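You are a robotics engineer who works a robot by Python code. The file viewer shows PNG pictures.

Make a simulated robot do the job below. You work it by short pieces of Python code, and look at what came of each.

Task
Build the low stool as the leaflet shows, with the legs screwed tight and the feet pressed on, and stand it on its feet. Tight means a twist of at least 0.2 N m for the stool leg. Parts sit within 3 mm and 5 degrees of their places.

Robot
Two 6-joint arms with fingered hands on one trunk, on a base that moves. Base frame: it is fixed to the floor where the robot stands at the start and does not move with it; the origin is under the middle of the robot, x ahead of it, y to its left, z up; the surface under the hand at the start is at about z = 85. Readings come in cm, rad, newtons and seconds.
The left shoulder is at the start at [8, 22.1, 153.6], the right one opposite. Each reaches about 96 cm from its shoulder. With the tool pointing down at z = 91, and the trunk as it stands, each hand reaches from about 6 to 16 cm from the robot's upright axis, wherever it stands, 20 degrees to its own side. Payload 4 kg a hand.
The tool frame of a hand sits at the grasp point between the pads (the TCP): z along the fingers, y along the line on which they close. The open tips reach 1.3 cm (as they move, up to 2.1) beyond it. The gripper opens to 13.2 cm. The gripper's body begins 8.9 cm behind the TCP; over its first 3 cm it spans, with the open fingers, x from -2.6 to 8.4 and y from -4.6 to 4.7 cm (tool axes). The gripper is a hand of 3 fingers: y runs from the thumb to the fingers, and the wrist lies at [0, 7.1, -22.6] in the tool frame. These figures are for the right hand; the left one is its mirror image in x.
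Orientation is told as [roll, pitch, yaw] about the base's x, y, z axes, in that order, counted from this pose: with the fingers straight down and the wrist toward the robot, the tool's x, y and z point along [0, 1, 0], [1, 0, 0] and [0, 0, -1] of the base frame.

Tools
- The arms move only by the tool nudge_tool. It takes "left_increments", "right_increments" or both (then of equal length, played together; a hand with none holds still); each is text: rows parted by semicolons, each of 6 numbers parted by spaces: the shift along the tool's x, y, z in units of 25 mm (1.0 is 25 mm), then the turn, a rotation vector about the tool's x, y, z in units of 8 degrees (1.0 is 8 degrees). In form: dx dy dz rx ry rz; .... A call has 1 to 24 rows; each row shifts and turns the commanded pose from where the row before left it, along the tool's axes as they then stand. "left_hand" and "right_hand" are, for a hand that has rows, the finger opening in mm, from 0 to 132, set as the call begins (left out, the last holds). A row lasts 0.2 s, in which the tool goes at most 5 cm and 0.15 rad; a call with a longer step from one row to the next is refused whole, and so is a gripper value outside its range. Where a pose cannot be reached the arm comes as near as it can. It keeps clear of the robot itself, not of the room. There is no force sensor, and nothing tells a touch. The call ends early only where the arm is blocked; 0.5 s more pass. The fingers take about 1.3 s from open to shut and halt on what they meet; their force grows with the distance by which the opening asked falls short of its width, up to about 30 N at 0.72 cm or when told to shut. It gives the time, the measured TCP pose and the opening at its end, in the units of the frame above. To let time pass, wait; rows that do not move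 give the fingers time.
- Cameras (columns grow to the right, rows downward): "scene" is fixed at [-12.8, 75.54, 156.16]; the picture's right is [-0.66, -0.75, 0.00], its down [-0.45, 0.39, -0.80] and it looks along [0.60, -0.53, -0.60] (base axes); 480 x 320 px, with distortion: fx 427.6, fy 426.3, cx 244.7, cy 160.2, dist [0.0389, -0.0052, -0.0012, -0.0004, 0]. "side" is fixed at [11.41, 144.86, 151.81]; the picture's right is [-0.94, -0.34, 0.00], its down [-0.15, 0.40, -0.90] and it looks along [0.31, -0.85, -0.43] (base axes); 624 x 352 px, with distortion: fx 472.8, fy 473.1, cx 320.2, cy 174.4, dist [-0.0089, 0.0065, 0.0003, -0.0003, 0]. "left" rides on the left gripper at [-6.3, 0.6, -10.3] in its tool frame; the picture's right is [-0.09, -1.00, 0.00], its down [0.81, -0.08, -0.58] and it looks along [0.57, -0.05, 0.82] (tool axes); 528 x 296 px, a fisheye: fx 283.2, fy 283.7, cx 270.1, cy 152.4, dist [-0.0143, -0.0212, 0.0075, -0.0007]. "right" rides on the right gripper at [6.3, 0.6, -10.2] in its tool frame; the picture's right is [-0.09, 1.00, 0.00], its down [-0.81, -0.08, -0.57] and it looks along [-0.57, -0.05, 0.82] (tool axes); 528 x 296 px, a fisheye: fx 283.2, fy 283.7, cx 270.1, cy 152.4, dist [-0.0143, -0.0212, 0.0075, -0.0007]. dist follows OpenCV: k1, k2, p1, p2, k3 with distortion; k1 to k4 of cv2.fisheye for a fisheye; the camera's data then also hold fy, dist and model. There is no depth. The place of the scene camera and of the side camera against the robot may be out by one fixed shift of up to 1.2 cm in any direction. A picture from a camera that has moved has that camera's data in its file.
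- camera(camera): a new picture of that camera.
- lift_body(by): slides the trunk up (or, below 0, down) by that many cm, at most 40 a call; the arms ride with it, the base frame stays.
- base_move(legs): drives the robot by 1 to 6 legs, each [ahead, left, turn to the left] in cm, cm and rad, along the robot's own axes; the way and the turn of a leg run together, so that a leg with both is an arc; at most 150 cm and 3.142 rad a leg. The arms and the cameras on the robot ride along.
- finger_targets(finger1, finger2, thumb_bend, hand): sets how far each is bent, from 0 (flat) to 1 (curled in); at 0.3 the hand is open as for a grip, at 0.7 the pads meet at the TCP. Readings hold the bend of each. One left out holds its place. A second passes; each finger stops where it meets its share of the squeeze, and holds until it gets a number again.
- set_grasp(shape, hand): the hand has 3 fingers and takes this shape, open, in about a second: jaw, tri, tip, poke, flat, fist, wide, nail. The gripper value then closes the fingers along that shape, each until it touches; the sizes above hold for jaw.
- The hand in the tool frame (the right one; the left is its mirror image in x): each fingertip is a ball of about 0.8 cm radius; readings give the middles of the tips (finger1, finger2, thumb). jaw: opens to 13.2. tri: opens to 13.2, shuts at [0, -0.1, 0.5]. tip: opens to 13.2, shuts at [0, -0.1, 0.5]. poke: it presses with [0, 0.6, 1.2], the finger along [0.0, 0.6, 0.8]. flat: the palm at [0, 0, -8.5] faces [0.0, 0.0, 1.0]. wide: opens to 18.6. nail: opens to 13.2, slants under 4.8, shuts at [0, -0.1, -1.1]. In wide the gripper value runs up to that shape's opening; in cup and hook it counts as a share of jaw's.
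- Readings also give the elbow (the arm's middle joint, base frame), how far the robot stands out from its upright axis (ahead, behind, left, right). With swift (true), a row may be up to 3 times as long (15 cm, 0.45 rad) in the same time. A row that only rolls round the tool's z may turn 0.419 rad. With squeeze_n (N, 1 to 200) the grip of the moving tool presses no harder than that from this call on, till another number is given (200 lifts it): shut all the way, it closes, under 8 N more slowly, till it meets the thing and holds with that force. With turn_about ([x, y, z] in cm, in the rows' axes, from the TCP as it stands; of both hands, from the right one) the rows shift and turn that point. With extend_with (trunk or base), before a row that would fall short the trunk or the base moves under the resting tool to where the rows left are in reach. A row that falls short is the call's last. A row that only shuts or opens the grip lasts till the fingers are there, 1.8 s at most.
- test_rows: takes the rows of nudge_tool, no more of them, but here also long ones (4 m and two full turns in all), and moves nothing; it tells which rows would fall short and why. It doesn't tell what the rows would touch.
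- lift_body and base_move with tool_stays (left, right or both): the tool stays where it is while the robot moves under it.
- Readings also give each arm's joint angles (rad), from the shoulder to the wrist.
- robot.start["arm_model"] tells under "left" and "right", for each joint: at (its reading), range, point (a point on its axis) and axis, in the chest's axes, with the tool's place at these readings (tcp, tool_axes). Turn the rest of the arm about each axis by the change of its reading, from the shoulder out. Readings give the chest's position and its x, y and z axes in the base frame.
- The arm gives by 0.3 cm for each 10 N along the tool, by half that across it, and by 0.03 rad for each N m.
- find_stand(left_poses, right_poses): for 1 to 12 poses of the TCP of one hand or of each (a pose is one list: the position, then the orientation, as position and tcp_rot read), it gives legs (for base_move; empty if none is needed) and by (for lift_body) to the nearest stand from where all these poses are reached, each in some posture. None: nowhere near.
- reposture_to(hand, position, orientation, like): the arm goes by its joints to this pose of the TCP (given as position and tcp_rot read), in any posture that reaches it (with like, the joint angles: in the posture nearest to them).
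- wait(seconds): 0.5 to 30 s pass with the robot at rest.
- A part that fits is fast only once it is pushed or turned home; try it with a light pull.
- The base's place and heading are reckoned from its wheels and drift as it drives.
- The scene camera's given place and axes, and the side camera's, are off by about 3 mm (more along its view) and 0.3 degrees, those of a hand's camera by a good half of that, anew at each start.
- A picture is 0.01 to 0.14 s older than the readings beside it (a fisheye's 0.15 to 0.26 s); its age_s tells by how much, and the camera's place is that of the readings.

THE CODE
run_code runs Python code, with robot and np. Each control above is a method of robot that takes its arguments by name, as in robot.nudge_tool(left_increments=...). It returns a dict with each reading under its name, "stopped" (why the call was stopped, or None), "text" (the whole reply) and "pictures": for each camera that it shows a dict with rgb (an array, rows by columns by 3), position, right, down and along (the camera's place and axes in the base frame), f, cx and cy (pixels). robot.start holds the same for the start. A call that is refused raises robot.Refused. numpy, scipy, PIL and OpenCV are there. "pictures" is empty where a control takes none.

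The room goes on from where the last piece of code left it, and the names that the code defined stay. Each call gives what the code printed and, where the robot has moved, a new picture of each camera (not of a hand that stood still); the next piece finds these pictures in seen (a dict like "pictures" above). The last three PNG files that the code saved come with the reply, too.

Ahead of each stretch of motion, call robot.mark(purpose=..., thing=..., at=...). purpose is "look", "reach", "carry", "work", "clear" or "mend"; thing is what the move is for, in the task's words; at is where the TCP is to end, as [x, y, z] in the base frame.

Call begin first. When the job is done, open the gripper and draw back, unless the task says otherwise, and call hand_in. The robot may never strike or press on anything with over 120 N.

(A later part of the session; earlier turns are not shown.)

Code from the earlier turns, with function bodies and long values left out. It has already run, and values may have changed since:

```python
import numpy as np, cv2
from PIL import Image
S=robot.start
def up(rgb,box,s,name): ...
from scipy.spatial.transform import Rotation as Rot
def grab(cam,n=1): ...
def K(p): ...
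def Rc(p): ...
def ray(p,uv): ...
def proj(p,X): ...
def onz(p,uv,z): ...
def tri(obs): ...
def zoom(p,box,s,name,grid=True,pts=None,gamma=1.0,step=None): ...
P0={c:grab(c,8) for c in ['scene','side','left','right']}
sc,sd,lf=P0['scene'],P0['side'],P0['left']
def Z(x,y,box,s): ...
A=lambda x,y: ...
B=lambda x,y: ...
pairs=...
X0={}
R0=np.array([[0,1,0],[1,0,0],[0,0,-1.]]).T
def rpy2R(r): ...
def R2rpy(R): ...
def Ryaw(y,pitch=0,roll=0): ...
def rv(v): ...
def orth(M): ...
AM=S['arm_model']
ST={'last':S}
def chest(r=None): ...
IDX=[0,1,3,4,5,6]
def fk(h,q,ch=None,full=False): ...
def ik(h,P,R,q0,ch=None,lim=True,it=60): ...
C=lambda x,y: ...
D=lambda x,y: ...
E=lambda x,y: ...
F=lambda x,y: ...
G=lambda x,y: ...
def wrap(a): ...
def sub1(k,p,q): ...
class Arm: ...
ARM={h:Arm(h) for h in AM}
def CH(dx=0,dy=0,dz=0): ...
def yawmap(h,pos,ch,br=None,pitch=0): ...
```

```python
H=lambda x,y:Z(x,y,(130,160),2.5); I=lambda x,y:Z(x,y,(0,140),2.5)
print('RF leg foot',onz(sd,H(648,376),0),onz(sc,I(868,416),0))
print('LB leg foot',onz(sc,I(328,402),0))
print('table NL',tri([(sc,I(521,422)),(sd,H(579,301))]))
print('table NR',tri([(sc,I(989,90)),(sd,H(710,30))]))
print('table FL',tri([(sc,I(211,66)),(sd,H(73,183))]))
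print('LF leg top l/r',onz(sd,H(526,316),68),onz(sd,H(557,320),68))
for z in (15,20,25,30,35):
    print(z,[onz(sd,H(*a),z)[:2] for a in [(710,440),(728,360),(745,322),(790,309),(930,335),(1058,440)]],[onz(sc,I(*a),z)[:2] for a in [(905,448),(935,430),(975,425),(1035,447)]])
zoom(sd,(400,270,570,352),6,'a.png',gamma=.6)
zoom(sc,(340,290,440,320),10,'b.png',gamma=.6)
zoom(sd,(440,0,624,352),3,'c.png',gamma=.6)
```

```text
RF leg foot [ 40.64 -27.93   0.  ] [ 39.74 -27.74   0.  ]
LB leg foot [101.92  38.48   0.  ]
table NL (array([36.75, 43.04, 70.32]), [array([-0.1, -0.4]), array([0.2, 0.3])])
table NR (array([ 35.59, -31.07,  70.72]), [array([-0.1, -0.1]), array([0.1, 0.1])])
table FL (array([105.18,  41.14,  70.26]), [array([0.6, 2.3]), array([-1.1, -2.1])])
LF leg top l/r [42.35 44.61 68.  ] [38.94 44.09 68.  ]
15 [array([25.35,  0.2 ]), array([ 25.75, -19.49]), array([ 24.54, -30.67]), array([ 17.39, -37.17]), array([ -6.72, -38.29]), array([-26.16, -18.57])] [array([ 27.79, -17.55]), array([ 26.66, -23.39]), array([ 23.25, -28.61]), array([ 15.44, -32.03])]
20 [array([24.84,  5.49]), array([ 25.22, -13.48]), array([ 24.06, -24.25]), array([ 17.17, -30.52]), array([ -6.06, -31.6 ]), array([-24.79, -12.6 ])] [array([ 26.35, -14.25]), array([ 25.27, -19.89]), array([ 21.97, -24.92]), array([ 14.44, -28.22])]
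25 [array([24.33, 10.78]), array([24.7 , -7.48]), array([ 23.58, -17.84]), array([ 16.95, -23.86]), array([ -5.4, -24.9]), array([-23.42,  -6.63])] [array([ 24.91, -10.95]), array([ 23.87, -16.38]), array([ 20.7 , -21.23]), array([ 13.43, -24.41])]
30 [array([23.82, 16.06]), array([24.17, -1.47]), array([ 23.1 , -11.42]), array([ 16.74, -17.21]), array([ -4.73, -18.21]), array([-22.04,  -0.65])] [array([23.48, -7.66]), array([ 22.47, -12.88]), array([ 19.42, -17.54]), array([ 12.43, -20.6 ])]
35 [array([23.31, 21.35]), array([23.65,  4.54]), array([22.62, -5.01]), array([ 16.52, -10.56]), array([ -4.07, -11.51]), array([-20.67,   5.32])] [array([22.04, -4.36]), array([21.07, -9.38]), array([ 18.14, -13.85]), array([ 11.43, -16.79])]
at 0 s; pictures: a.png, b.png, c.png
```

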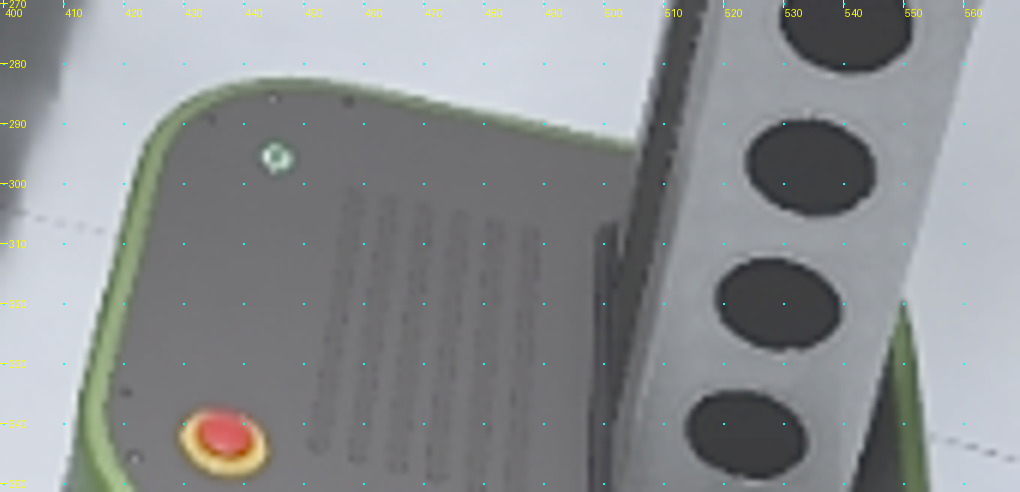

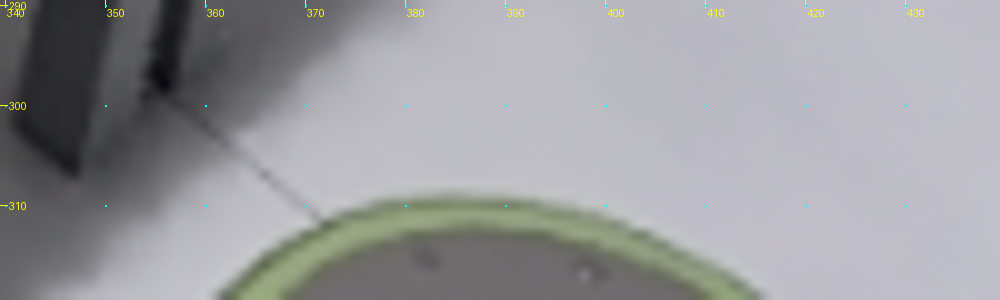

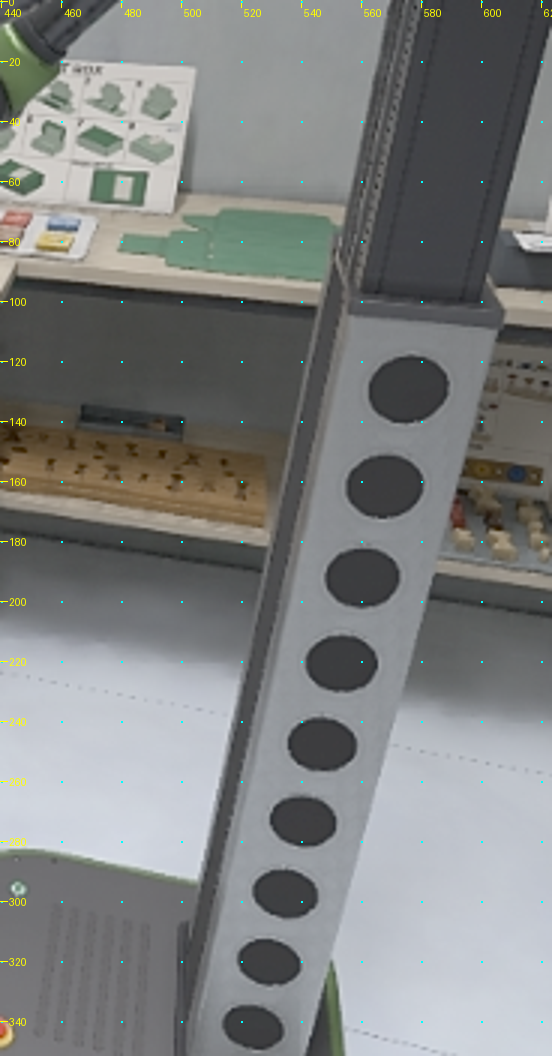

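```python
def Rz(a): return rv(np.array([0,0,np.radians(a)]))
def CHB(x,y,hd,z):
    cp,cR=chest(S); return np.array([x,y,0])+Rz(hd)@np.array([0.6,0,z]),Rz(hd)@cR
def feas(h,P,R,ch,m=0.04,br=-1):
    for q in ARM[h].sols(np.array(P,float),R,ch):
        if q[5]*br>0 and ARM[h].margin(q)>m and q[3]>0.25: return q
    return None
def runs(h,P,ch,tilt=0):
    ys=list(range(-180,360,5)); ok=[]
    for y in ys:
        q=feas(h,P,Rz(y)@Ryaw(0,tilt),ch); ok.append(q)
    out=[];st=None
    for i,(y,q) in enumerate(zip(ys,ok)):
        brk=q is None or (i>0 and ok[i-1] is not None and np.abs(q-ok[i-1]).max()>1)
        if brk and st is not None: out.append((st,ys[i-1])); st=None
        if q is not None and st is None: st=y
    return [o for o in out if o[0]>-180 and o[0]<=180]
studs=[(47,14.2),(62,14.1),(47.1,33.1),(61.9,33)]
print(Ryaw(0,-17)@ARM['right'].wt)
for b in [(14,2,0),(14,-2,0),(8,-4,25),(10,-2,15)]:
    print(b, ARM['right'].pt[1]@CHB(*b,0)[1].T+CHB(*b,0)[0])
    for s_ in studs:
        for z in (158,150):
            print('  ',s_,z,runs('right',[*s_,108],CHB(*b,z)),'tilt',runs('right',[*s_,108],CHB(*b,z),-10),runs('right',[*s_,108],CHB(*b,z),-17))
    for P,z in [((90,-6.7,105),140),((90,-28,105),140),((90,-6.7,105),150),((85.5,-18,72),125),((77,-15,72),125),((57,-8,73),130),((45,-18,73),130),((47,24,75),130),((62,24,75),130),((62,33,76),130)]:
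        print('  ',P,z,runs('right',P,CHB(*b,z)))
```

```text
[ 0.16 -0.   23.65]
(14, 2, 0) [ 22.04 -20.05   0.02]
   (47, 14.2) 158 [(-115, -40), (145, 220)] tilt [(-115, -35), (145, 220)] [(-110, -35), (145, 220)]
   (47, 14.2) 150 [(-115, -55), (160, 220)] tilt [(-110, -60), (170, 220)] [(-110, -70), (175, 220)]
   (62, 14.1) 158 [(-130, -40), (120, 210)] tilt [(-125, -35), (120, 210)] [(-125, -35), (115, 205)]
   (62, 14.1) 150 [(-125, -55), (135, 205)] tilt [(-125, -60), (140, 205)] [(-125, -60), (145, 205)]
   (47.1, 33.1) 158 [(-105, 0), (130, 235)] tilt [(-105, 5), (125, 235)] [(-105, 10), (120, 230)]
   (47.1, 33.1) 150 [(-105, -20), (150, 230)] tilt [(-100, -20), (150, 230)] [(-100, -20), (150, 230)]
   (61.9, 33) 158 [(-115, -40), (145, 225)] tilt [(-115, -30), (135, 220)] [(-115, 220)]
   (61.9, 33) 150 [(-115, -15), (125, 220)] tilt [(-115, 5), (100, 220)] [(-115, 0), (105, 220)]
   (90, -6.7, 105) 140 [(-155, -70), (90, 180)]
   (90, -28, 105) 140 [(-175, -80), (65, 160)]
   (90, -6.7, 105) 150 [(-160, -90), (115, 180)]
   (85.5, -18, 72) 125 [(-170, -80), (80, 170)]
   (77, -15, 72) 125 [(-165, -60), (70, 175)]
   (57, -8, 73) 130 [(-150, -60), (100, 190)]
   (45, -18, 73) 130 [(-165, -80), (90, 175)]
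   (47, 24, 75) 130 [(-110, -10), (130, 230)]
   (62, 24, 75) 130 [(-120, -5), (100, 220)]
   (62, 33, 76) 130 [(-115, -55), (160, 225)]
(14, -2, 0) [ 22.04 -24.05   0.02]
   (47, 14.2) 158 [(-110, -30), (145, 225)] tilt [(-110, -30), (145, 225)] [(-110, -30), (145, 225)]
   (47, 14.2) 150 [(-110, -50), (160, 225)] tilt [(-110, -55), (170, 225)] [(-110, -60), (175, 220)]
   (62, 14.1) 158 [(-125, -30), (120, 210)] tilt [(-125, -30), (115, 210)] [(-125, -25), (110, 210)]
   (62, 14.1) 150 [(-125, -50), (135, 210)] tilt [(-125, -50), (140, 210)] [(-120, -50), (140, 210)]
   (47.1, 33.1) 158 [(-105, 10), (125, 235)] tilt [(-100, 30), (105, 235)] [(-100, 30), (105, 235)]
   (47.1, 33.1) 150 [(-100, -10), (140, 235)] tilt [(-100, -10), (140, 235)] [(-100, -5), (140, 235)]
   (61.9, 33) 158 [(-115, -65), (175, 225)] tilt [(-155, -135), (-115, -95)] []
   (61.9, 33) 150 [(-115, -40), (150, 225)] tilt [(-115, -35), (150, 225)] [(-115, 10), (105, 225)]
   (90, -6.7, 105) 140 [(-155, -75), (105, 180)]
   (90, -28, 105) 140 [(-170, -75), (65, 165)]
   (90, -6.7, 105) 150 [(-155, -95), (125, 185)]
   (85.5, -18, 72) 125 [(-165, -75), (90, 175)]
   (77, -15, 72) 125 [(-160, -55), (75, 180)]
   (57, -8, 73) 130 [(-145, -55), (105, 195)]
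   (45, -18, 73) 130 [(-155, -70), (100, 185)]
   (47, 24, 75) 130 [(-105, 0), (125, 230)]
   (62, 24, 75) 130 [(-120, -30), (130, 220)]
   (62, 33, 76) 130 [(-170, -135), (-115, -80)]
(8, -4, 25) [ 24.61 -20.59   0.02]
   (47, 14.2) 158 [(-110, -35), (150, 225)] tilt [(-110, -35), (150, 225)] [(-110, -35), (150, 225)]
   (47, 14.2) 150 [(-110, -50), (165, 225)] tilt [(-110, -60), (175, 225)] [(-110, -70), (180, 220)]
   (62, 14.1) 158 [(-125, -40), (125, 210)] tilt [(-125, -35), (125, 210)] [(-125, -35), (120, 210)]
   (62, 14.1) 150 [(-125, -55), (140, 210)] tilt [(-125, -60), (145, 210)] [(-125, -65), (150, 210)]
   (47.1, 33.1) 158 [(-100, 0), (135, 235)] tilt [(-100, 5), (130, 235)] [(-100, 10), (125, 235)]
   (47.1, 33.1) 150 [(-100, -20), (155, 235)] tilt [(-100, -20), (155, 235)] [(-100, -20), (155, 235)]
   (61.9, 33) 158 [(-115, -30), (140, 225)] tilt [(-115, -5), (115, 225)] [(-115, 225)]
   (61.9, 33) 150 [(-115, -5), (115, 225)] tilt [(-110, -5), (115, 225)] [(-110, -5), (115, 220)]
   (90, -6.7, 105) 140 [(-155, -60), (-45, -45), (85, 180)]
   (90, -28, 105) 140 [(-175, -85), (75, 160)]
   (90, -6.7, 105) 150 [(-155, -70), (95, 180)]
   (85.5, -18, 72) 125 [(-165, -55), (60, 170)]
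   (77, -15, 72) 125 [(-165, -65), (80, 175)]
   (57, -8, 73) 130 [(-150, -60), (105, 190)]
   (45, -18, 73) 130 [(-165, -80), (95, 180)]
   (47, 24, 75) 130 [(-105, -10), (135, 235)]
   (62, 24, 75) 130 [(-120, 15), (85, 220)]
   (62, 33, 76) 130 [(-115, -45), (155, 225)]
(10, -2, 15) [ 23.47 -21.22   0.02]
   (47, 14.2) 158 [(-110, -35), (150, 225)] tilt [(-110, -35), (145, 225)] [(-110, -35), (145, 225)]
   (47, 14.2) 150 [(-110, -50), (165, 225)] tilt [(-110, -60), (170, 220)] [(-110, -65), (180, 220)]
   (62, 14.1) 158 [(-125, -40), (125, 210)] tilt [(-125, -35), (120, 210)] [(-125, -30), (115, 210)]
   (62, 14.1) 150 [(-125, -55), (140, 210)] tilt [(-125, -60), (145, 210)] [(-125, -60), (145, 210)]
   (47.1, 33.1) 158 [(-100, 5), (130, 235)] tilt [(-100, 5), (125, 235)] [(-100, 10), (120, 235)]
   (47.1, 33.1) 150 [(-100, -20), (150, 235)] tilt [(-100, -20), (150, 235)] [(-100, -20), (150, 235)]
   (61.9, 33) 158 [(-115, -40), (150, 225)] tilt [(-115, -30), (140, 225)] [(-115, 225)]
   (61.9, 33) 150 [(-115, -15), (125, 225)] tilt [(-115, 10), (100, 220)] [(-115, 5), (105, 220)]
   (90, -6.7, 105) 140 [(-155, -60), (85, 180)]
   (90, -28, 105) 140 [(-175, -75), (65, 160)]
   (90, -6.7, 105) 150 [(-155, -80), (105, 180)]
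   (85.5, -18, 72) 125 [(-165, -65), (70, 175)]
   (77, -15, 72) 125 [(-160, -65), (75, 175)]
   (57, -8, 73) 130 [(-150, -60), (105, 190)]
   (45, -18, 73) 130 [(-165, -75), (95, 180)]
   (47, 24, 75) 130 [(-105, -10), (135, 230)]
   (62, 24, 75) 130 [(-120, 0), (100, 220)]
   (62, 33, 76) 130 [(-115, -55), (165, 225)]
at 0 s; pictures: none, as the robot has not moved
```

```python
from scipy.interpolate import CubicSpline, PchipInterpolator
from scipy.spatial.transform import Slerp
def meas(h,r=None):
    r=r or ST['last']; return np.array(r[h+'_position'],float),rpy2R(r[h+'_tcp_rot'])
CMD={h:(meas(h)[0],Ryaw(0)) for h in AM}
def rang(A,B): return np.linalg.norm(Rot.from_matrix(A.T@B).as_rotvec())
def dense(start,wps,blend=4.0):
    # polyline through waypoints, corners rounded; returns dense poses
    ps=[start]+[(np.array(w[0],float),w[1]) for w in wps]
    bl=[0]+[(w[2] if len(w)>2 else blend) for w in wps]
    def lerp(a,b,t): return (a[0]+(b[0]-a[0])*t, a[1]@rv(Rot.from_matrix(a[1].T@b[1]).as_rotvec()*t))
    def L(a,b): return max(np.linalg.norm(a[0]-b[0]),rang(a[1],b[1])*30,1e-6)
    out=[ps[0]];cur=ps[0]
    for i in range(1,len(ps)):
        if i<len(ps)-1 and bl[i]>0:
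            la,lb=L(ps[i-1],ps[i]),L(ps[i],ps[i+1])
            a=lerp(ps[i],ps[i-1],min(.5,bl[i]/la)); b=lerp(ps[i],ps[i+1],min(.5,bl[i]/lb))
        else: a=ps[i];b=None
        n=int(L(cur,a)/.25)+1
        out+=[lerp(cur,a,(k+1)/n) for k in range(n)];cur=a
        if b is not None:
            n=int((L(a,ps[i])+L(ps[i],b))/.25)+2
            out+=[lerp(lerp(a,ps[i],(k+1)/n),lerp(ps[i],b,(k+1)/n),(k+1)/n) for k in range(n)];cur=b
    return out,lerp
def sample(start,wps,v=3.5,w=0.13,n=None,blend=4.0,v0=None,v1=None,acc=1.0):
    d,lerp=dense(start,wps,blend)
    dl=np.array([max(np.linalg.norm(d[i+1][0]-d[i][0]),rang(d[i][1],d[i+1][1])*v/w,1e-9) for i in range(len(d)-1)])
    s=np.r_[0,np.cumsum(dl)]; sm=(s[1:]+s[:-1])/2
    v0=v0 or min(v,1.2); v1=v1 or min(v,0.8)
    sp=np.minimum(v,np.minimum(np.sqrt(v0**2+2*acc*sm),np.sqrt(v1**2+2*acc*(s[-1]-sm))))
    t=np.r_[0,np.cumsum(dl/sp)]
    n=max(n or 0,int(np.ceil(t[-1]-1e-6)),1); out=[]
    for k in range(1,n+1):
        x=np.interp(t[-1]*k/n,t,np.arange(len(t))); i=min(int(x),len(d)-2); out.append(lerp(d[i],d[i+1],x-i))
    return out
def torows(start,poses):
    rows=[];c=start
    for p in poses:
        rows.append(np.r_[c[1].T@(p[0]-c[0])/2.5,np.degrees(Rot.from_matrix(c[1].T@p[1]).as_rotvec())/8]);c=p
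    return '; '.join(' '.join('%.5f'%x for x in r) for r in rows)
def jpath(h,poses,ch=None,q=None,verbose=True):
    ch=ch or chest(); q=np.array(ST['last'][h+'_joint angles']) if q is None else q; qs=[];mm=9;mj=0;bad=[]
    for i,(P,R) in enumerate(poses):
        so=ARM[h].sols(P,R,ch)
        if not so: bad.append(i);qs.append(q);continue
        qn=min(so,key=lambda x:np.abs(x-q).sum()); mj=max(mj,np.abs(qn-q).max()); q=qn;qs.append(q)
        m=ARM[h].margin(q); mm=min(mm,m)
        if m<0: bad.append(i)
    if verbose: print(h,'n',len(poses),'min margin %.2f maxstep %.2f'%(mm,mj),'bad',bad,'qend',q)
    return qs,mm,mj,bad
def upd(r,show=True):
    ST['last']=r
    if r.get('stopped'): print('STOPPED',r['stopped'])
    if show:
        for h in show if isinstance(show,(list,tuple)) else ['left','right']:
            P,R=meas(h)
            print(h,P,np.degrees(R2rpy(R)),'err',P-CMD[h][0],np.degrees(Rot.from_matrix(R@CMD[h][1].T).as_rotvec()),'w',r[h+'_width'],'chestz',r['chest position'][2],'t',r['clock'])
    return r
def plan(left=None,right=None,**kw):
    W={h:w for h,w in (('left',left),('right',right)) if w}
    n=max(len(sample(CMD[h],W[h],**kw)) for h in W)
    kw=dict(kw);kw['n']=max(n,kw.get('n') or 0)
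    return {h:sample(CMD[h],W[h],**kw) for h in W}
def check(pl,test=True):
    for h in pl: jpath(h,pl[h])
    if test:
        n=len(next(iter(pl.values()))); k=int(np.ceil(n/24))
        a={h+'_increments':torows(CMD[h],pl[h][::-1][::k][::-1]) for h in pl}
        print(robot.test_rows(**a)['text'][:700])
def run(pl,lh=None,rh=None,show=True,**kw):
    n=len(next(iter(pl.values()))); k=int(np.ceil(n/24)); m=int(np.ceil(n/k))
    for i in range(0,n,m):
        a={h+'_increments':torows(CMD[h],pl[h][i:i+m]) for h in pl}
        if i==0:
            if lh is not None:a['left_hand']=lh
            if rh is not None:a['right_hand']=rh
        r=robot.nudge_tool(**a,**kw)
        for h in pl: CMD[h]=pl[h][i:i+m][-1]
        upd(r,list(pl) if show and (i+m>=n or r.get('stopped')) else False)
        if r.get('stopped'): print(r['text'][:600]); raise RuntimeError('stopped')
    return r
def Rfrom(z,x):
    z=np.array(z,float);z/=np.linalg.norm(z);x=np.array(x,float);x-=z*(z@x);x/=np.linalg.norm(x);return np.c_[x,np.cross(z,x),z]
# hand camera mount from the start data
CAMT={}
for h in AM:
    P,R=meas(h,S);p=S['pictures'][h];CAMT[h]=(R.T@(p['position']-P),R.T@Rc(p));print(CAMT[h])
def vcam(h,P,R):
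    p=dict(S['pictures'][h]);p['position']=P+R@CAMT[h][0];M=R@CAMT[h][1];p['right'],p['down'],p['along']=M.T;return p
a=np.radians(12)
RL=Rfrom([np.cos(a),0,-np.sin(a)],[0,0,-1]); PL=np.array([72,20,96.])
print(proj(vcam('left',PL,RL),[X0['lfTL'],X0['lfTR'],X0['lfBR'],X0['lfBL']]),vcam('left',PL,RL)['position'])
B1=(6,-6,30)
def toRobot(P,R,b=B1): return Rz(-b[2])@(np.array(P,float)-[b[0],b[1],0]),Rz(-b[2])@R
for yaw,pit,Pw in [(95,10,(52,-13,92)),(100,10,(54,-13,92)),(100,15,(56,-13,92))]:
    Rw=rv(np.array([0,-np.radians(pit),0]))@Ryaw(yaw)
    print(proj(vcam('right',np.array(Pw,float),Rw),[(90,-6,71),(90,-28,71),(46,0,71),(45,-18,72),(57,-8,73)]).round().tolist())
    pl=plan(left=[(PL,RL)],right=[toRobot(Pw,Rw)]); check(pl,False)
check(pl)
```

```text
(array([ -6.4 ,   0.42, -10.05]), array([[-0.09,  0.81,  0.57],
       [-1.  , -0.08, -0.05],
       [-0.  , -0.57,  0.82]]))
(array([  6.35,   0.58, -10.15]), array([[-0.09, -0.81, -0.57],
       [ 1.  , -0.08, -0.05],
       [-0.  , -0.58,  0.82]]))
[[108.47 -15.17]
 [440.45  17.22]
 [399.54 231.85]
 [109.8  205.11]] [ 63.5   20.42 104.35]
[[307.0, 210.0], [195.0, 210.0], [393.0, -37.0], [216.0, -56.0], [316.0, 54.0]]
left n 18 min margin 0.08 maxstep 0.18 bad [] qend [ 0.12  0.23  0.    0.92  1.74 -0.83 -0.28]
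right n 18 min margin -0.10 maxstep 0.10 bad [0, 1, 2, 3, 4, 5, 6, 7, 8, 9] qend [-0.04 -0.27  0.    1.89 -0.72 -1.79 -1.13]
[[293.0, 207.0], [178.0, 198.0], [403.0, -42.0], [227.0, -78.0], [317.0, 41.0]]
left n 18 min margin 0.08 maxstep 0.18 bad [] qend [ 0.12  0.23  0.    0.92  1.74 -0.83 -0.28]
right n 18 min margin -0.08 maxstep 0.10 bad [0, 1, 2, 3, 4, 5, 6, 7, 8] qend [-0.02 -0.24  0.    1.86 -0.74 -1.72 -1.22]
[[295.0, 182.0], [177.0, 173.0], [412.0, -72.0], [228.0, -113.0], [323.0, 9.0]]
left n 18 min margin 0.08 maxstep 0.18 bad [] qend [ 0.12  0.23  0.    0.92  1.74 -0.83 -0.28]
right n 18 min margin -0.07 maxstep 0.10 bad [0, 1, 2, 3, 4, 5, 6, 7] qend [-0.01 -0.24  0.    1.84 -0.78 -1.66 -1.16]
left n 18 min margin 0.08 maxstep 0.18 bad [] qend [ 0.12  0.23  0.    0.92  1.74 -0.83 -0.28]
right n 18 min margin -0.07 maxstep 0.10 bad [0, 1, 2, 3, 4, 5, 6, 7] qend [-0.01 -0.24  0.    1.84 -0.78 -1.66 -1.16]
right hand would fall short: row 1, 2, 3, 4, 5, 6, 7, 8, 9, 10, 11, 12, 13, 14, 15, 17 (row 1: joint 5 at its end (1 is at the shoulder); short by 0.4 cm and 0.017 rad; another posture of the arm reaches the last pose; with extend_with the robot looks for a place from which the rows are in reach)
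left fingertips at the last pose, as now bent (base frame): [[72.3, 27.3, 97.2], [71.8, 27.3, 94.9], [72.0, 12.4, 96.1]]
right fingertips at the last pose, as now bent (base frame): [[41.2, -23.7, 91.0], [43.4, -24.5, 91.6], [37.1, -38.1, 92.0]]
at 0 s; pictures: scene, side
```

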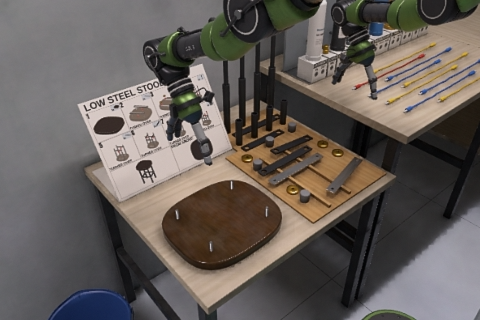

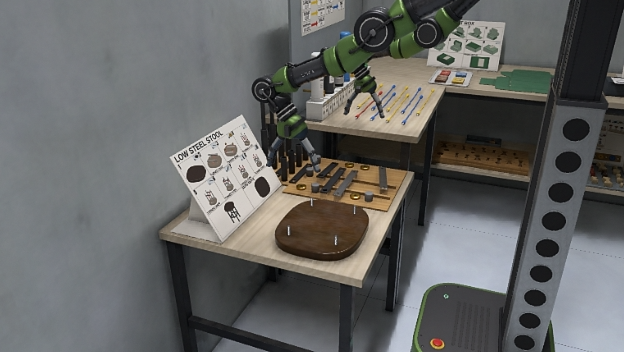

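```python
def Ry_(a): return rv(np.array([0,np.radians(a),0]))
def Rx_(a): return rv(np.array([np.radians(a),0,0]))
a=np.radians(10)
RL=Rfrom([np.cos(a),0,-np.sin(a)],[0,0,-1]); PL=np.array([72.5,20,95.5])
Pw=(50,-13,92); Rw=Ry_(-6)@Ryaw(102)
print(proj(vcam('right',np.array(Pw,float),Rw),[(90,-6,71),(90,-28,71),(46,0,71),(55,-26,72),(57,-8,73)]).round().tolist())
pl=plan(left=[(PL,RL)],right=[((52,-32.5,92.3),Ry_(-16)@Ryaw(18),12),toRobot(Pw,Rw)]); check(pl)
```

```text
[[283.0, 234.0], [173.0, 223.0], [393.0, 6.0], [155.0, 55.0], [308.0, 87.0]]
left n 18 min margin 0.08 maxstep 0.18 bad [] qend [ 0.11  0.28  0.    0.82  1.83 -0.85 -0.41]
right n 18 min margin -0.05 maxstep 0.15 bad [0, 1, 2, 3, 4] qend [-0.07 -0.3   0.    1.92 -0.71 -1.78 -1.25]
right hand would fall short: row 1, 2, 3, 4, 5, 6, 7, 8, 9, 10, 11, 12, 13, 14, 15, 16, 18 (row 1: joint 5 at its end (1 is at the shoulder); short by 0.5 cm and 0.035 rad; another posture of the arm reaches the last pose; with extend_with the robot looks for a place from which the rows are in reach)
left fingertips at the last pose, as now bent (base frame): [[72.8, 27.3, 96.8], [72.4, 27.3, 94.4], [72.5, 12.4, 95.6]]
right fingertips at the last pose, as now bent (base frame): [[35.6, -20.6, 91.3], [37.9, -21.4, 91.6], [32.1, -35.2, 91.9]]
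at 0 s; pictures: scene, side
```

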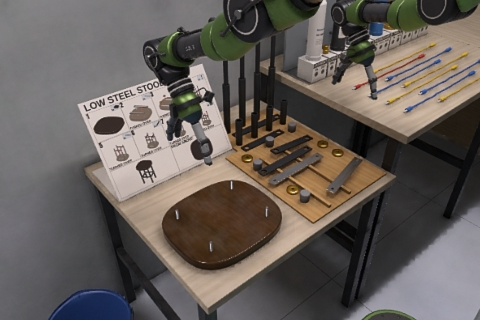

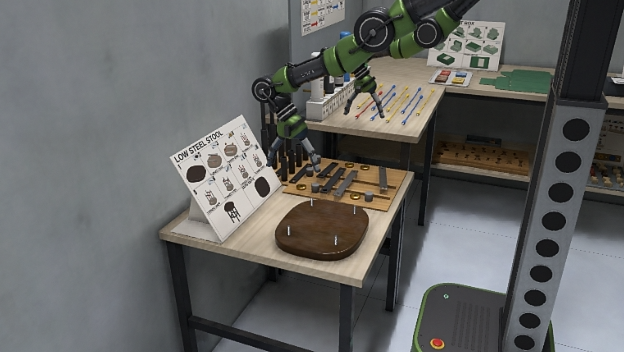

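```python
def jplan(h,goal,n=None,ch=None,via=None,br=None,v=3.5,w=0.13):
    ch=ch or chest(); start=CMD[h]
    q0=np.array(ST['last'][h+'_joint angles'])
    so=ARM[h].sols(*start,ch)
    if so: q0=min(so,key=lambda x:np.abs(x-q0).sum())
    so=ARM[h].sols(np.array(goal[0],float),goal[1],ch)
    q1=min(so,key=lambda x:np.abs(x-q0).sum())
    p0=fk(h,q0,ch); off=start[0]-p0[0]
    w_=[]
    for t in np.linspace(0,1,31)[1:]:
        q=q0+(q1-q0)*t+(0 if via is None else np.array(via)*4*t*(1-t))
        P,R=fk(h,q,ch); w_.append((P+off*(1-t),R,0))
    w_[-1]=(np.array(goal[0],float),goal[1],0)
    return w_
wr=jplan('right',toRobot(Pw,Rw),via=[0,0,0,0,0,0.08,0])
pl=plan(left=[(PL,RL)],right=wr); check(pl)
qs=jpath('right',pl['right'])[0]
for (P,R),q in zip(pl['right'],qs): print(P,np.degrees(R2rpy(R)),q)
```

```text
left n 18 min margin 0.08 maxstep 0.18 bad [] qend [ 0.11  0.28  0.    0.82  1.83 -0.85 -0.41]
right n 18 min margin 0.02 maxstep 0.09 bad [] qend [-0.07 -0.3   0.    1.92 -0.71 -1.78 -1.25]
every row is in reach
left fingertips at the last pose, as now bent (base frame): [[72.8, 27.3, 96.8], [72.4, 27.3, 94.4], [72.5, 12.4, 95.6]]
right fingertips at the last pose, as now bent (base frame): [[35.6, -20.6, 91.3], [37.9, -21.4, 91.5], [32.1, -35.2, 91.8]]
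right n 18 min margin 0.02 maxstep 0.09 bad [] qend [-0.07 -0.3   0.    1.92 -0.71 -1.78 -1.25]
[ 57.41 -33.77  90.66] [-0.08 -1.05  1.99] [ 0.2   0.62  0.    0.71 -0.16 -1.99 -0.25]
[ 57.21 -33.35  89.96] [-0.27 -2.49  4.9 ] [ 0.19  0.58  0.    0.76 -0.19 -1.97 -0.29]
[ 56.83 -32.78  89.16] [-0.64 -4.16  8.81] [ 0.18  0.53  0.    0.82 -0.22 -1.94 -0.35]
[ 56.22 -32.1   88.35] [-1.26 -5.86 13.56] [ 0.16  0.48  0.    0.9  -0.25 -1.92 -0.41]
[ 55.42 -31.42  87.68] [-2.03 -7.23 18.5 ] [ 0.14  0.42  0.    0.98 -0.29 -1.89 -0.47]
[ 54.43 -30.75  87.18] [-2.91 -8.24 23.54] [ 0.13  0.35  0.    1.06 -0.32 -1.87 -0.54]
[ 53.24 -30.12  86.83] [-3.85 -8.87 28.65] [ 0.11  0.29  0.    1.14 -0.36 -1.85 -0.6 ]
[ 51.85 -29.52  86.65] [-4.8  -9.1  33.81] [ 0.09  0.23  0.    1.22 -0.4  -1.83 -0.67]
[ 50.28 -28.99  86.65] [-5.69 -8.94 38.97] [ 0.07  0.17  0.    1.3  -0.43 -1.81 -0.74]
[ 48.51 -28.52  86.81] [-6.46 -8.39 44.1 ] [ 0.05  0.1   0.    1.39 -0.47 -1.8  -0.81]
[ 46.55 -28.15  87.17] [-7.07 -7.47 49.16] [ 0.03  0.04  0.    1.47 -0.51 -1.79 -0.88]
[ 44.41 -27.88  87.73] [-7.44 -6.21 54.13] [ 0.01 -0.03  0.    1.56 -0.55 -1.78 -0.95]
[ 42.15 -27.73  88.47] [-7.53 -4.67 58.85] [-0.01 -0.1   0.    1.65 -0.59 -1.77 -1.02]
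[ 39.92 -27.71  89.35] [-7.34 -3.01 63.09] [-0.02 -0.16  0.    1.73 -0.63 -1.77 -1.09]
[ 37.93 -27.78  90.26] [-6.96 -1.45 66.6 ] [-0.04 -0.22  0.    1.8  -0.66 -1.77 -1.15]
[ 36.39 -27.88  91.03] [-6.52 -0.21 69.13] [-0.05 -0.26  0.    1.86 -0.69 -1.77 -1.19]
[ 35.29 -27.99  91.62] [-6.13  0.68 70.87] [-0.06 -0.29  0.    1.89 -0.7  -1.78 -1.23]
[ 34.61 -28.06  92.  ] [-5.87  1.25 71.94] [-0.07 -0.3   0.    1.92 -0.71 -1.78 -1.25]
at 0 s; pictures: scene, side
```

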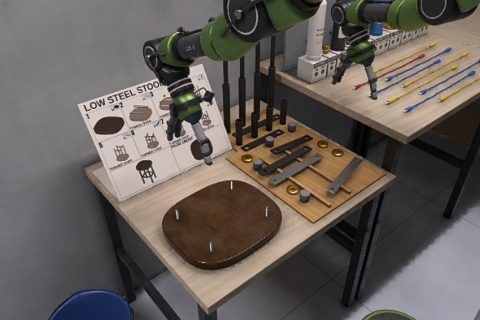

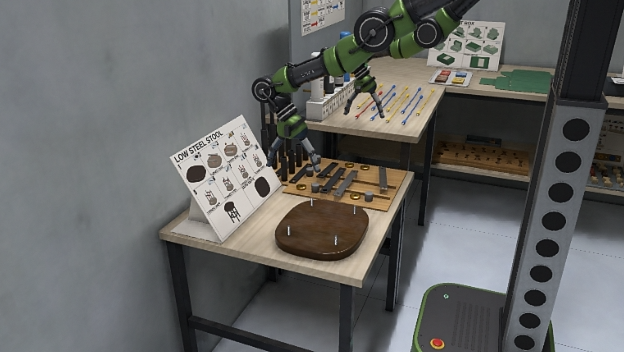

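```python
wr=jplan('right',toRobot(Pw,Rw),via=[-0.05,0.04,0,0.1,0,0.06,0])
pl=plan(left=[(PL,RL)],right=wr)
for (P,R) in pl['right'][::2]: print(P,P+R@[0,7.4,.5],P+R@[0,-7.5,.5])
zmin=min(min((P+R@[0,7.4,.5])[2],(P+R@[0,-7.5,.5])[2]) for P,R in pl['right']); print(zmin)
t=robot.test_rows(**{h+'_increments':torows(CMD[h],pl[h]) for h in pl})['text']; print(t[:100])
if zmin>87.5 and 'every row' in t:
    robot.mark(purpose='look',thing='leaflet',at=list(PL))
    r=run(pl)
    PLf=grab('left',6)
    zoom(PLf,(90,0,460,240),3.5,'a.png',grid=False)
```

```text
[ 57.99 -33.66  91.16] [ 65.39 -33.39  90.86] [ 50.51 -33.93  90.45]
[ 59.21 -32.18  91.22] [ 66.52 -30.96  91.58] [ 51.93 -33.44  89.85]
[ 59.59 -30.19  91.46] [ 66.5  -27.68  92.45] [ 52.8  -32.73  89.46]
[ 58.3  -28.3   91.73] [ 64.54 -24.52  93.06] [ 52.25 -32.12  89.42]
[ 55.03 -26.86  91.89] [ 60.38 -21.89  93.18] [ 49.91 -31.87  89.62]
[ 49.89 -26.28  91.87] [ 54.26 -20.35  92.75] [ 45.74 -32.26  90.01]
[ 44.45 -26.54  91.8 ] [ 48.01 -20.04  92.14] [ 41.08 -33.12  90.48]
[ 39.13 -27.25  91.84] [ 42.   -20.41  91.62] [ 36.38 -34.2   91.06]
[ 35.52 -27.89  91.96] [ 37.96 -20.91  91.39] [ 33.14 -35.01  91.53]
89.40493125859786
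every row is in reach
left fingertips at the last pose, as now bent (base frame): [[72.8, 27.3, 96.8
left [72.23 19.95 95.61] [-80.04  -0.06  90.01] err [-0.27 -0.05  0.11] [ 0.06 -0.04  0.01] w 13.19 chestz 153.61 t 4.8
right [ 34.46 -27.98  92.1 ] [-5.73  1.32 71.85] err [-0.15  0.08  0.1 ] [-0.03  0.16 -0.09] w 13.17 chestz 153.61 t 4.8
at 5 s; pictures: scene, right, left, side, a.png
```

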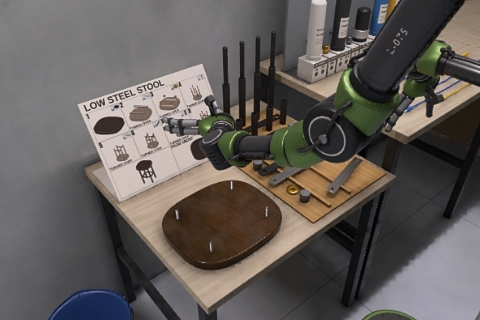

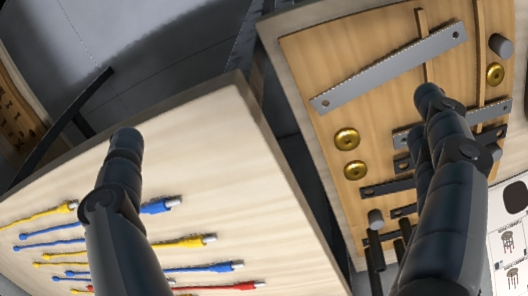

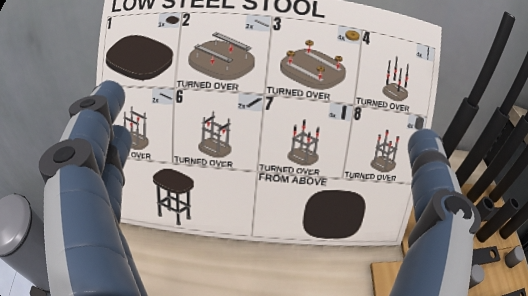

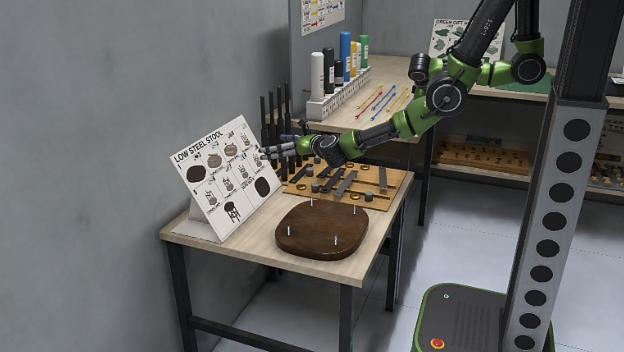

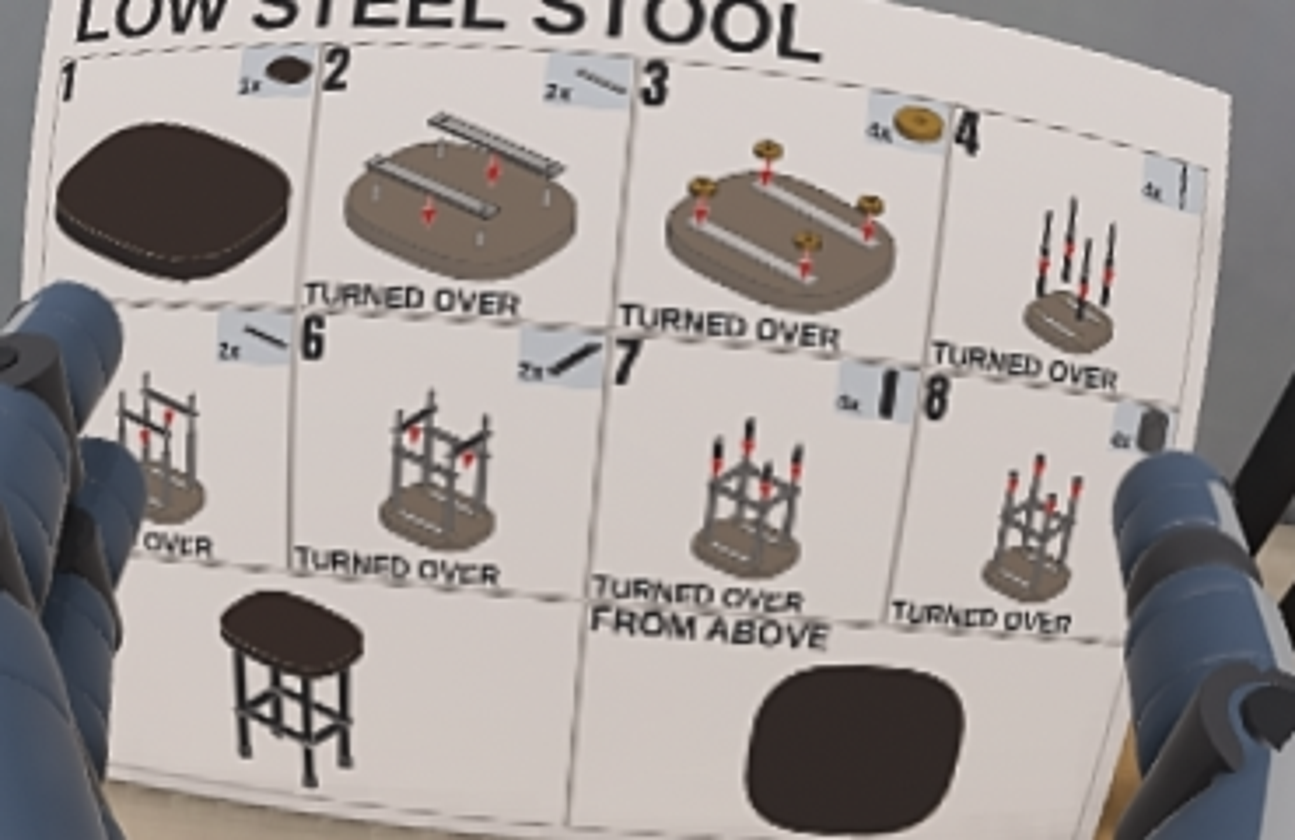

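```python
P1={c:grab(c,6) for c in ['scene','side','right']}; P1['left']=PLf
zoom(PLf,(175,10,440,180),5,'a.png',grid=False)
im1=zoom(P1['scene'],(205,20,295,140),7,None,gamma=.6); im2=zoom(P1['side'],(245,75,315,175),8.4,None,gamma=.6)
def hcat(ims,name):
    W=sum(i.width for i in ims);Hh=max(i.height for i in ims);o=Image.new('RGB',(W,Hh));x=0
    for i in ims:o.paste(i,(x,0));x+=i.width
    o.save(name)
hcat([im1,im2],'b.png')
zoom(P1['right'],(270,0,528,240),4,'c.png',gamma=.7)
```

```text
at 5 s; pictures: a.png, b.png, c.png
```

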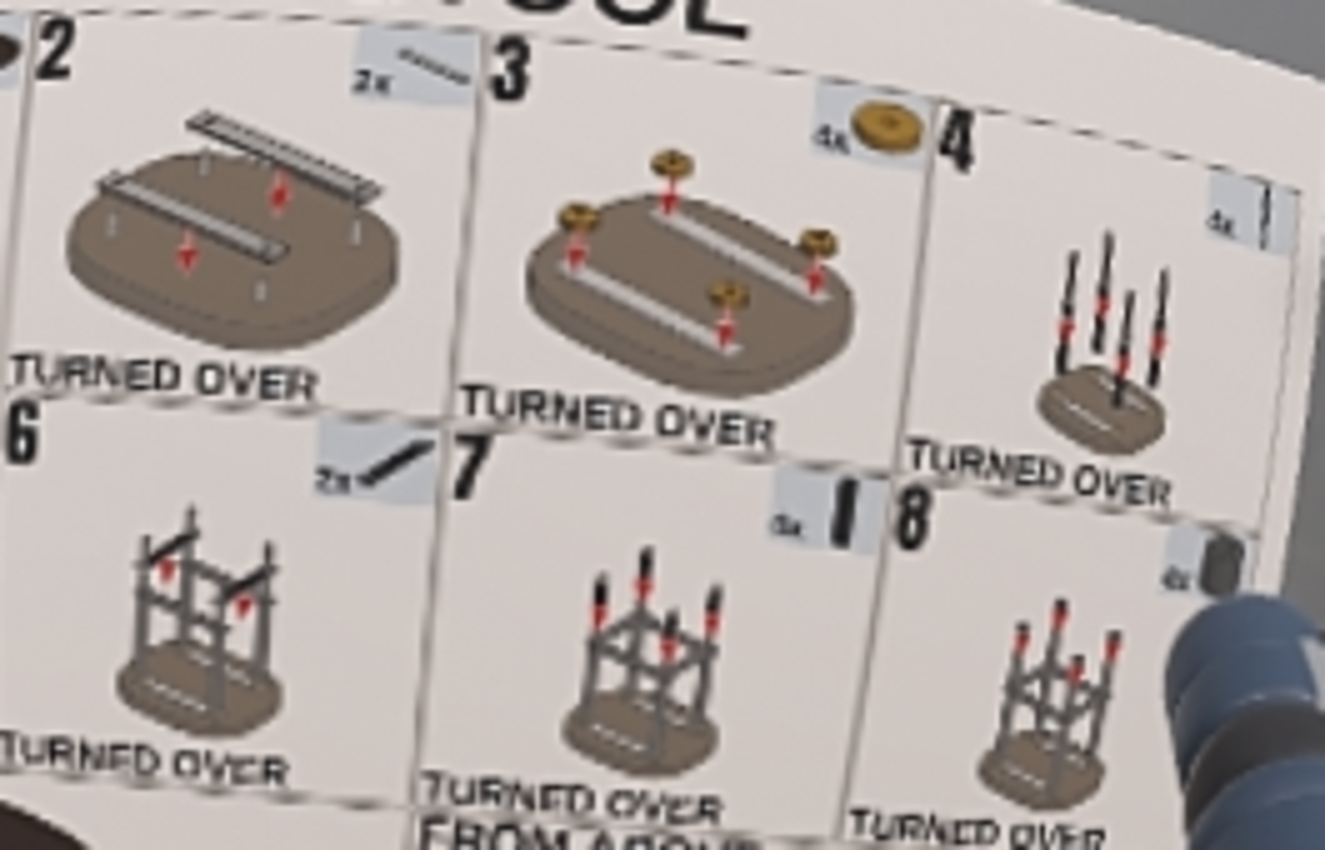

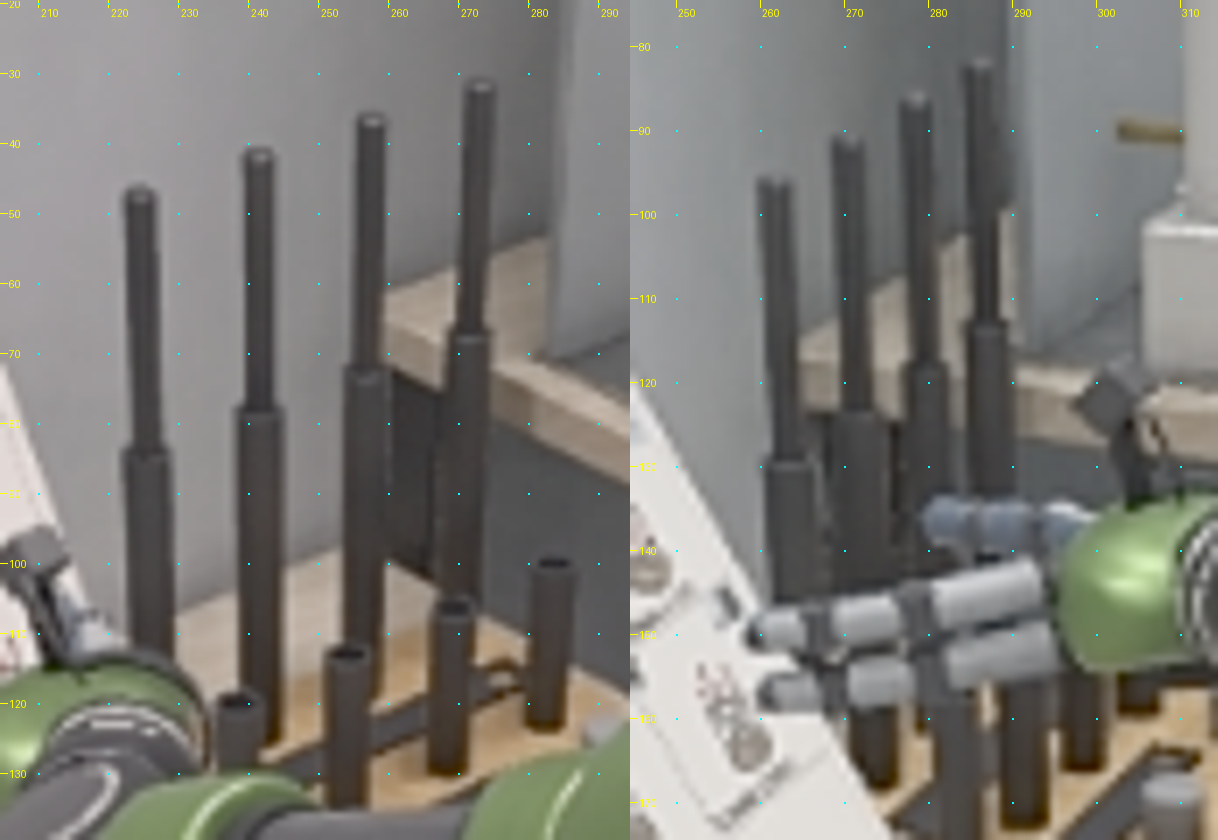

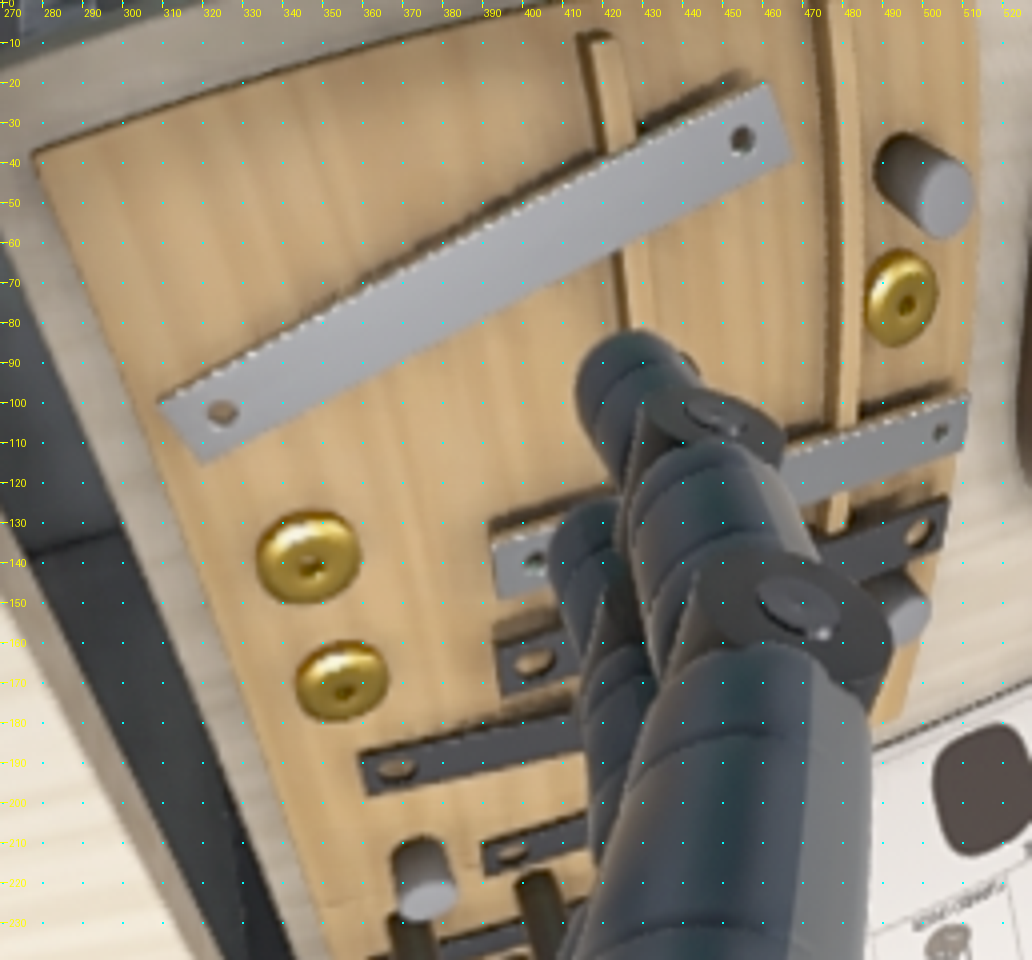

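```python
A2=lambda x,y:Z(x,y,(205,20),7); B2=lambda x,y:Z(x-630,y,(245,75),8.4); C2=lambda x,y:Z(x,y,(270,0),4)
for k,(a,b) in {'leg1':(A2(140,194),B2(775,183)),'leg2':(A2(259,155),B2(848,141)),'leg3':(A2(371,120),B2(916,98)),'leg4':(A2(480,86),B2(979,63)),
  'sh1':(A2(146,455),B2(788,459)),'sh2':(A2(259,412),B2(861,413)),'sh3':(A2(367,372),B2(926,368)),'sh4':(A2(469,333),B2(987,325))}.items():
    X0[k],e=tri([(sc,a),(sd,b)]); print(k,X0[k],e)
for k,c in {'g2a':C2(742,139),'g2b':C2(222,412),'g1a':C2(940,431),'g1b':C2(536,562),'b1a':C2(917,532),'b1b':C2(535,662),'b2b':C2(396,768),'b3b':C2(512,853),'disc4':C2(311,565),'disc3':C2(344,690),'disc2':C2(905,304),'foot2':C2(944,197),'trayNR':C2(31,152)}.items():
    print(k,X0[k],onz(P1['right'],c,X0[k][2])-X0[k],onz(P1['right'],c,X0[k][2]-0.5)-X0[k])
robot.mark(purpose='reach',thing='stand at the table, for the straps',at=[50,-13,92])
r=robot.base_move(legs=[[4.29,-7.43,float(np.radians(30))]])
ST['last']=r
print(r['text'])
```

```text
leg1 [ 89.83  -6.57 103.42] [array([0.1, 0.5]), array([-0.2, -0.4])]
leg2 [ 89.69 -13.64 103.49] [array([0.1, 0.5]), array([-0.2, -0.4])]
leg3 [ 89.4  -20.47 103.67] [array([0. , 0.1]), array([-0. , -0.1])]
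leg4 [ 89.44 -27.81 103.55] [array([0. , 0.1]), array([-0. , -0.1])]
sh1 [89.79 -6.39 90.58] [array([0. , 0.1]), array([-0. , -0.1])]
sh2 [ 89.55 -13.43  90.57] [array([0.1, 0.3]), array([-0.1, -0.3])]
sh3 [ 89.55 -20.68  90.46] [array([0.1, 0.3]), array([-0.1, -0.3])]
sh4 [ 89.5  -27.85  90.44] [array([0.1, 0.3]), array([-0.1, -0.3])]
g2a [43.01 -8.38 73.39] [-1.03  0.04  0.  ] [-0.78  0.33 -0.5 ]
g2b [ 47.83 -27.21  72.11] [-1.38  0.98  0.  ] [-1.07  0.96 -0.5 ]
g1a [57.32  1.56 73.15] [-1.44 -0.49  0.  ] [-0.94 -0.03 -0.5 ]
g1b [ 56.78 -17.36  73.53] [-1.68 -0.13  0.  ] [-1.2 -0.  -0.5]
b1a [62.45  1.26 73.45] [-1.97 -1.04  0.  ] [-1.39 -0.59 -0.5 ]
b1b [ 62.05 -17.99  73.6 ] [-2.14  0.01  0.  ] [-1.57  0.13 -0.5 ]
b2b [ 67.49 -24.55  72.19] [-2.25  0.5   0.  ] [-1.61  0.51 -0.5 ]
b3b [ 77.07 -19.91  72.09] [-2.75  0.39  0.  ] [-1.96  0.49 -0.5 ]
disc4 [ 54.83 -25.89  72.25] [-1.58  0.79  0.  ] [-1.14  0.79 -0.5 ]
disc3 [ 61.52 -26.07  72.2 ] [-1.77  0.81  0.  ] [-1.23  0.81 -0.5 ]
disc2 [51.39 -0.23 72.49] [-1.25 -0.59  0.  ] [-0.87 -0.18 -0.5 ]
foot2 [46.35  0.09 74.39] [-1.27 -0.61  0.  ] [-0.95 -0.16 -0.5 ]
trayNR [ 37.74 -28.61  71.92] [-1.03  0.15  0.  ] [-0.88  0.1  -0.5 ]
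clock: 6.9
left_position: [58.21, 47.43, 95.63]
left_tcp_rot: [-1.396, -0.001, 2.098]
left_width: 13.19
left_shape: jaw
left_bend: [0.3, 0.3, 0.3]
left_fingertips: [[-1.18, 7.33, 0.5], [1.27, 7.4, 0.5], [-0.02, -7.58, 0.36]]
left_joint angles: [0.119, 0.253, 0.0, 0.857, 1.813, -0.846, -0.391]
left_elbow: [12.21, 25.05, 118.19]
right_position: [49.8, -12.84, 92.17]
right_tcp_rot: [-0.102, 0.026, 1.778]
right_width: 13.17
right_shape: jaw
right_bend: [0.3, 0.3, 0.3]
right_fingertips: [[1.21, 7.42, 0.53], [-1.19, 7.42, 0.53], [0.03, -7.5, 0.41]]
right_joint angles: [-0.079, -0.307, 0.0, 1.922, -0.714, -1.787, -1.236]
right_elbow: [17.63, -25.38, 116.8]
trunk travel left (down, up): [-78.9, 5.1]
robot x, y, heading: [5.94, -6.67, 0.527]
stands out: [73.8, 29.0, 33.5, 36.4]
chest position: [5.95, -5.93, 153.63]
chest axes: [[0.865, 0.5017, -0.0009], [-0.5017, 0.865, -0.0007], [0.0004, 0.0011, 1.0]]
at 7 s; pictures: scene, right, left, side
```

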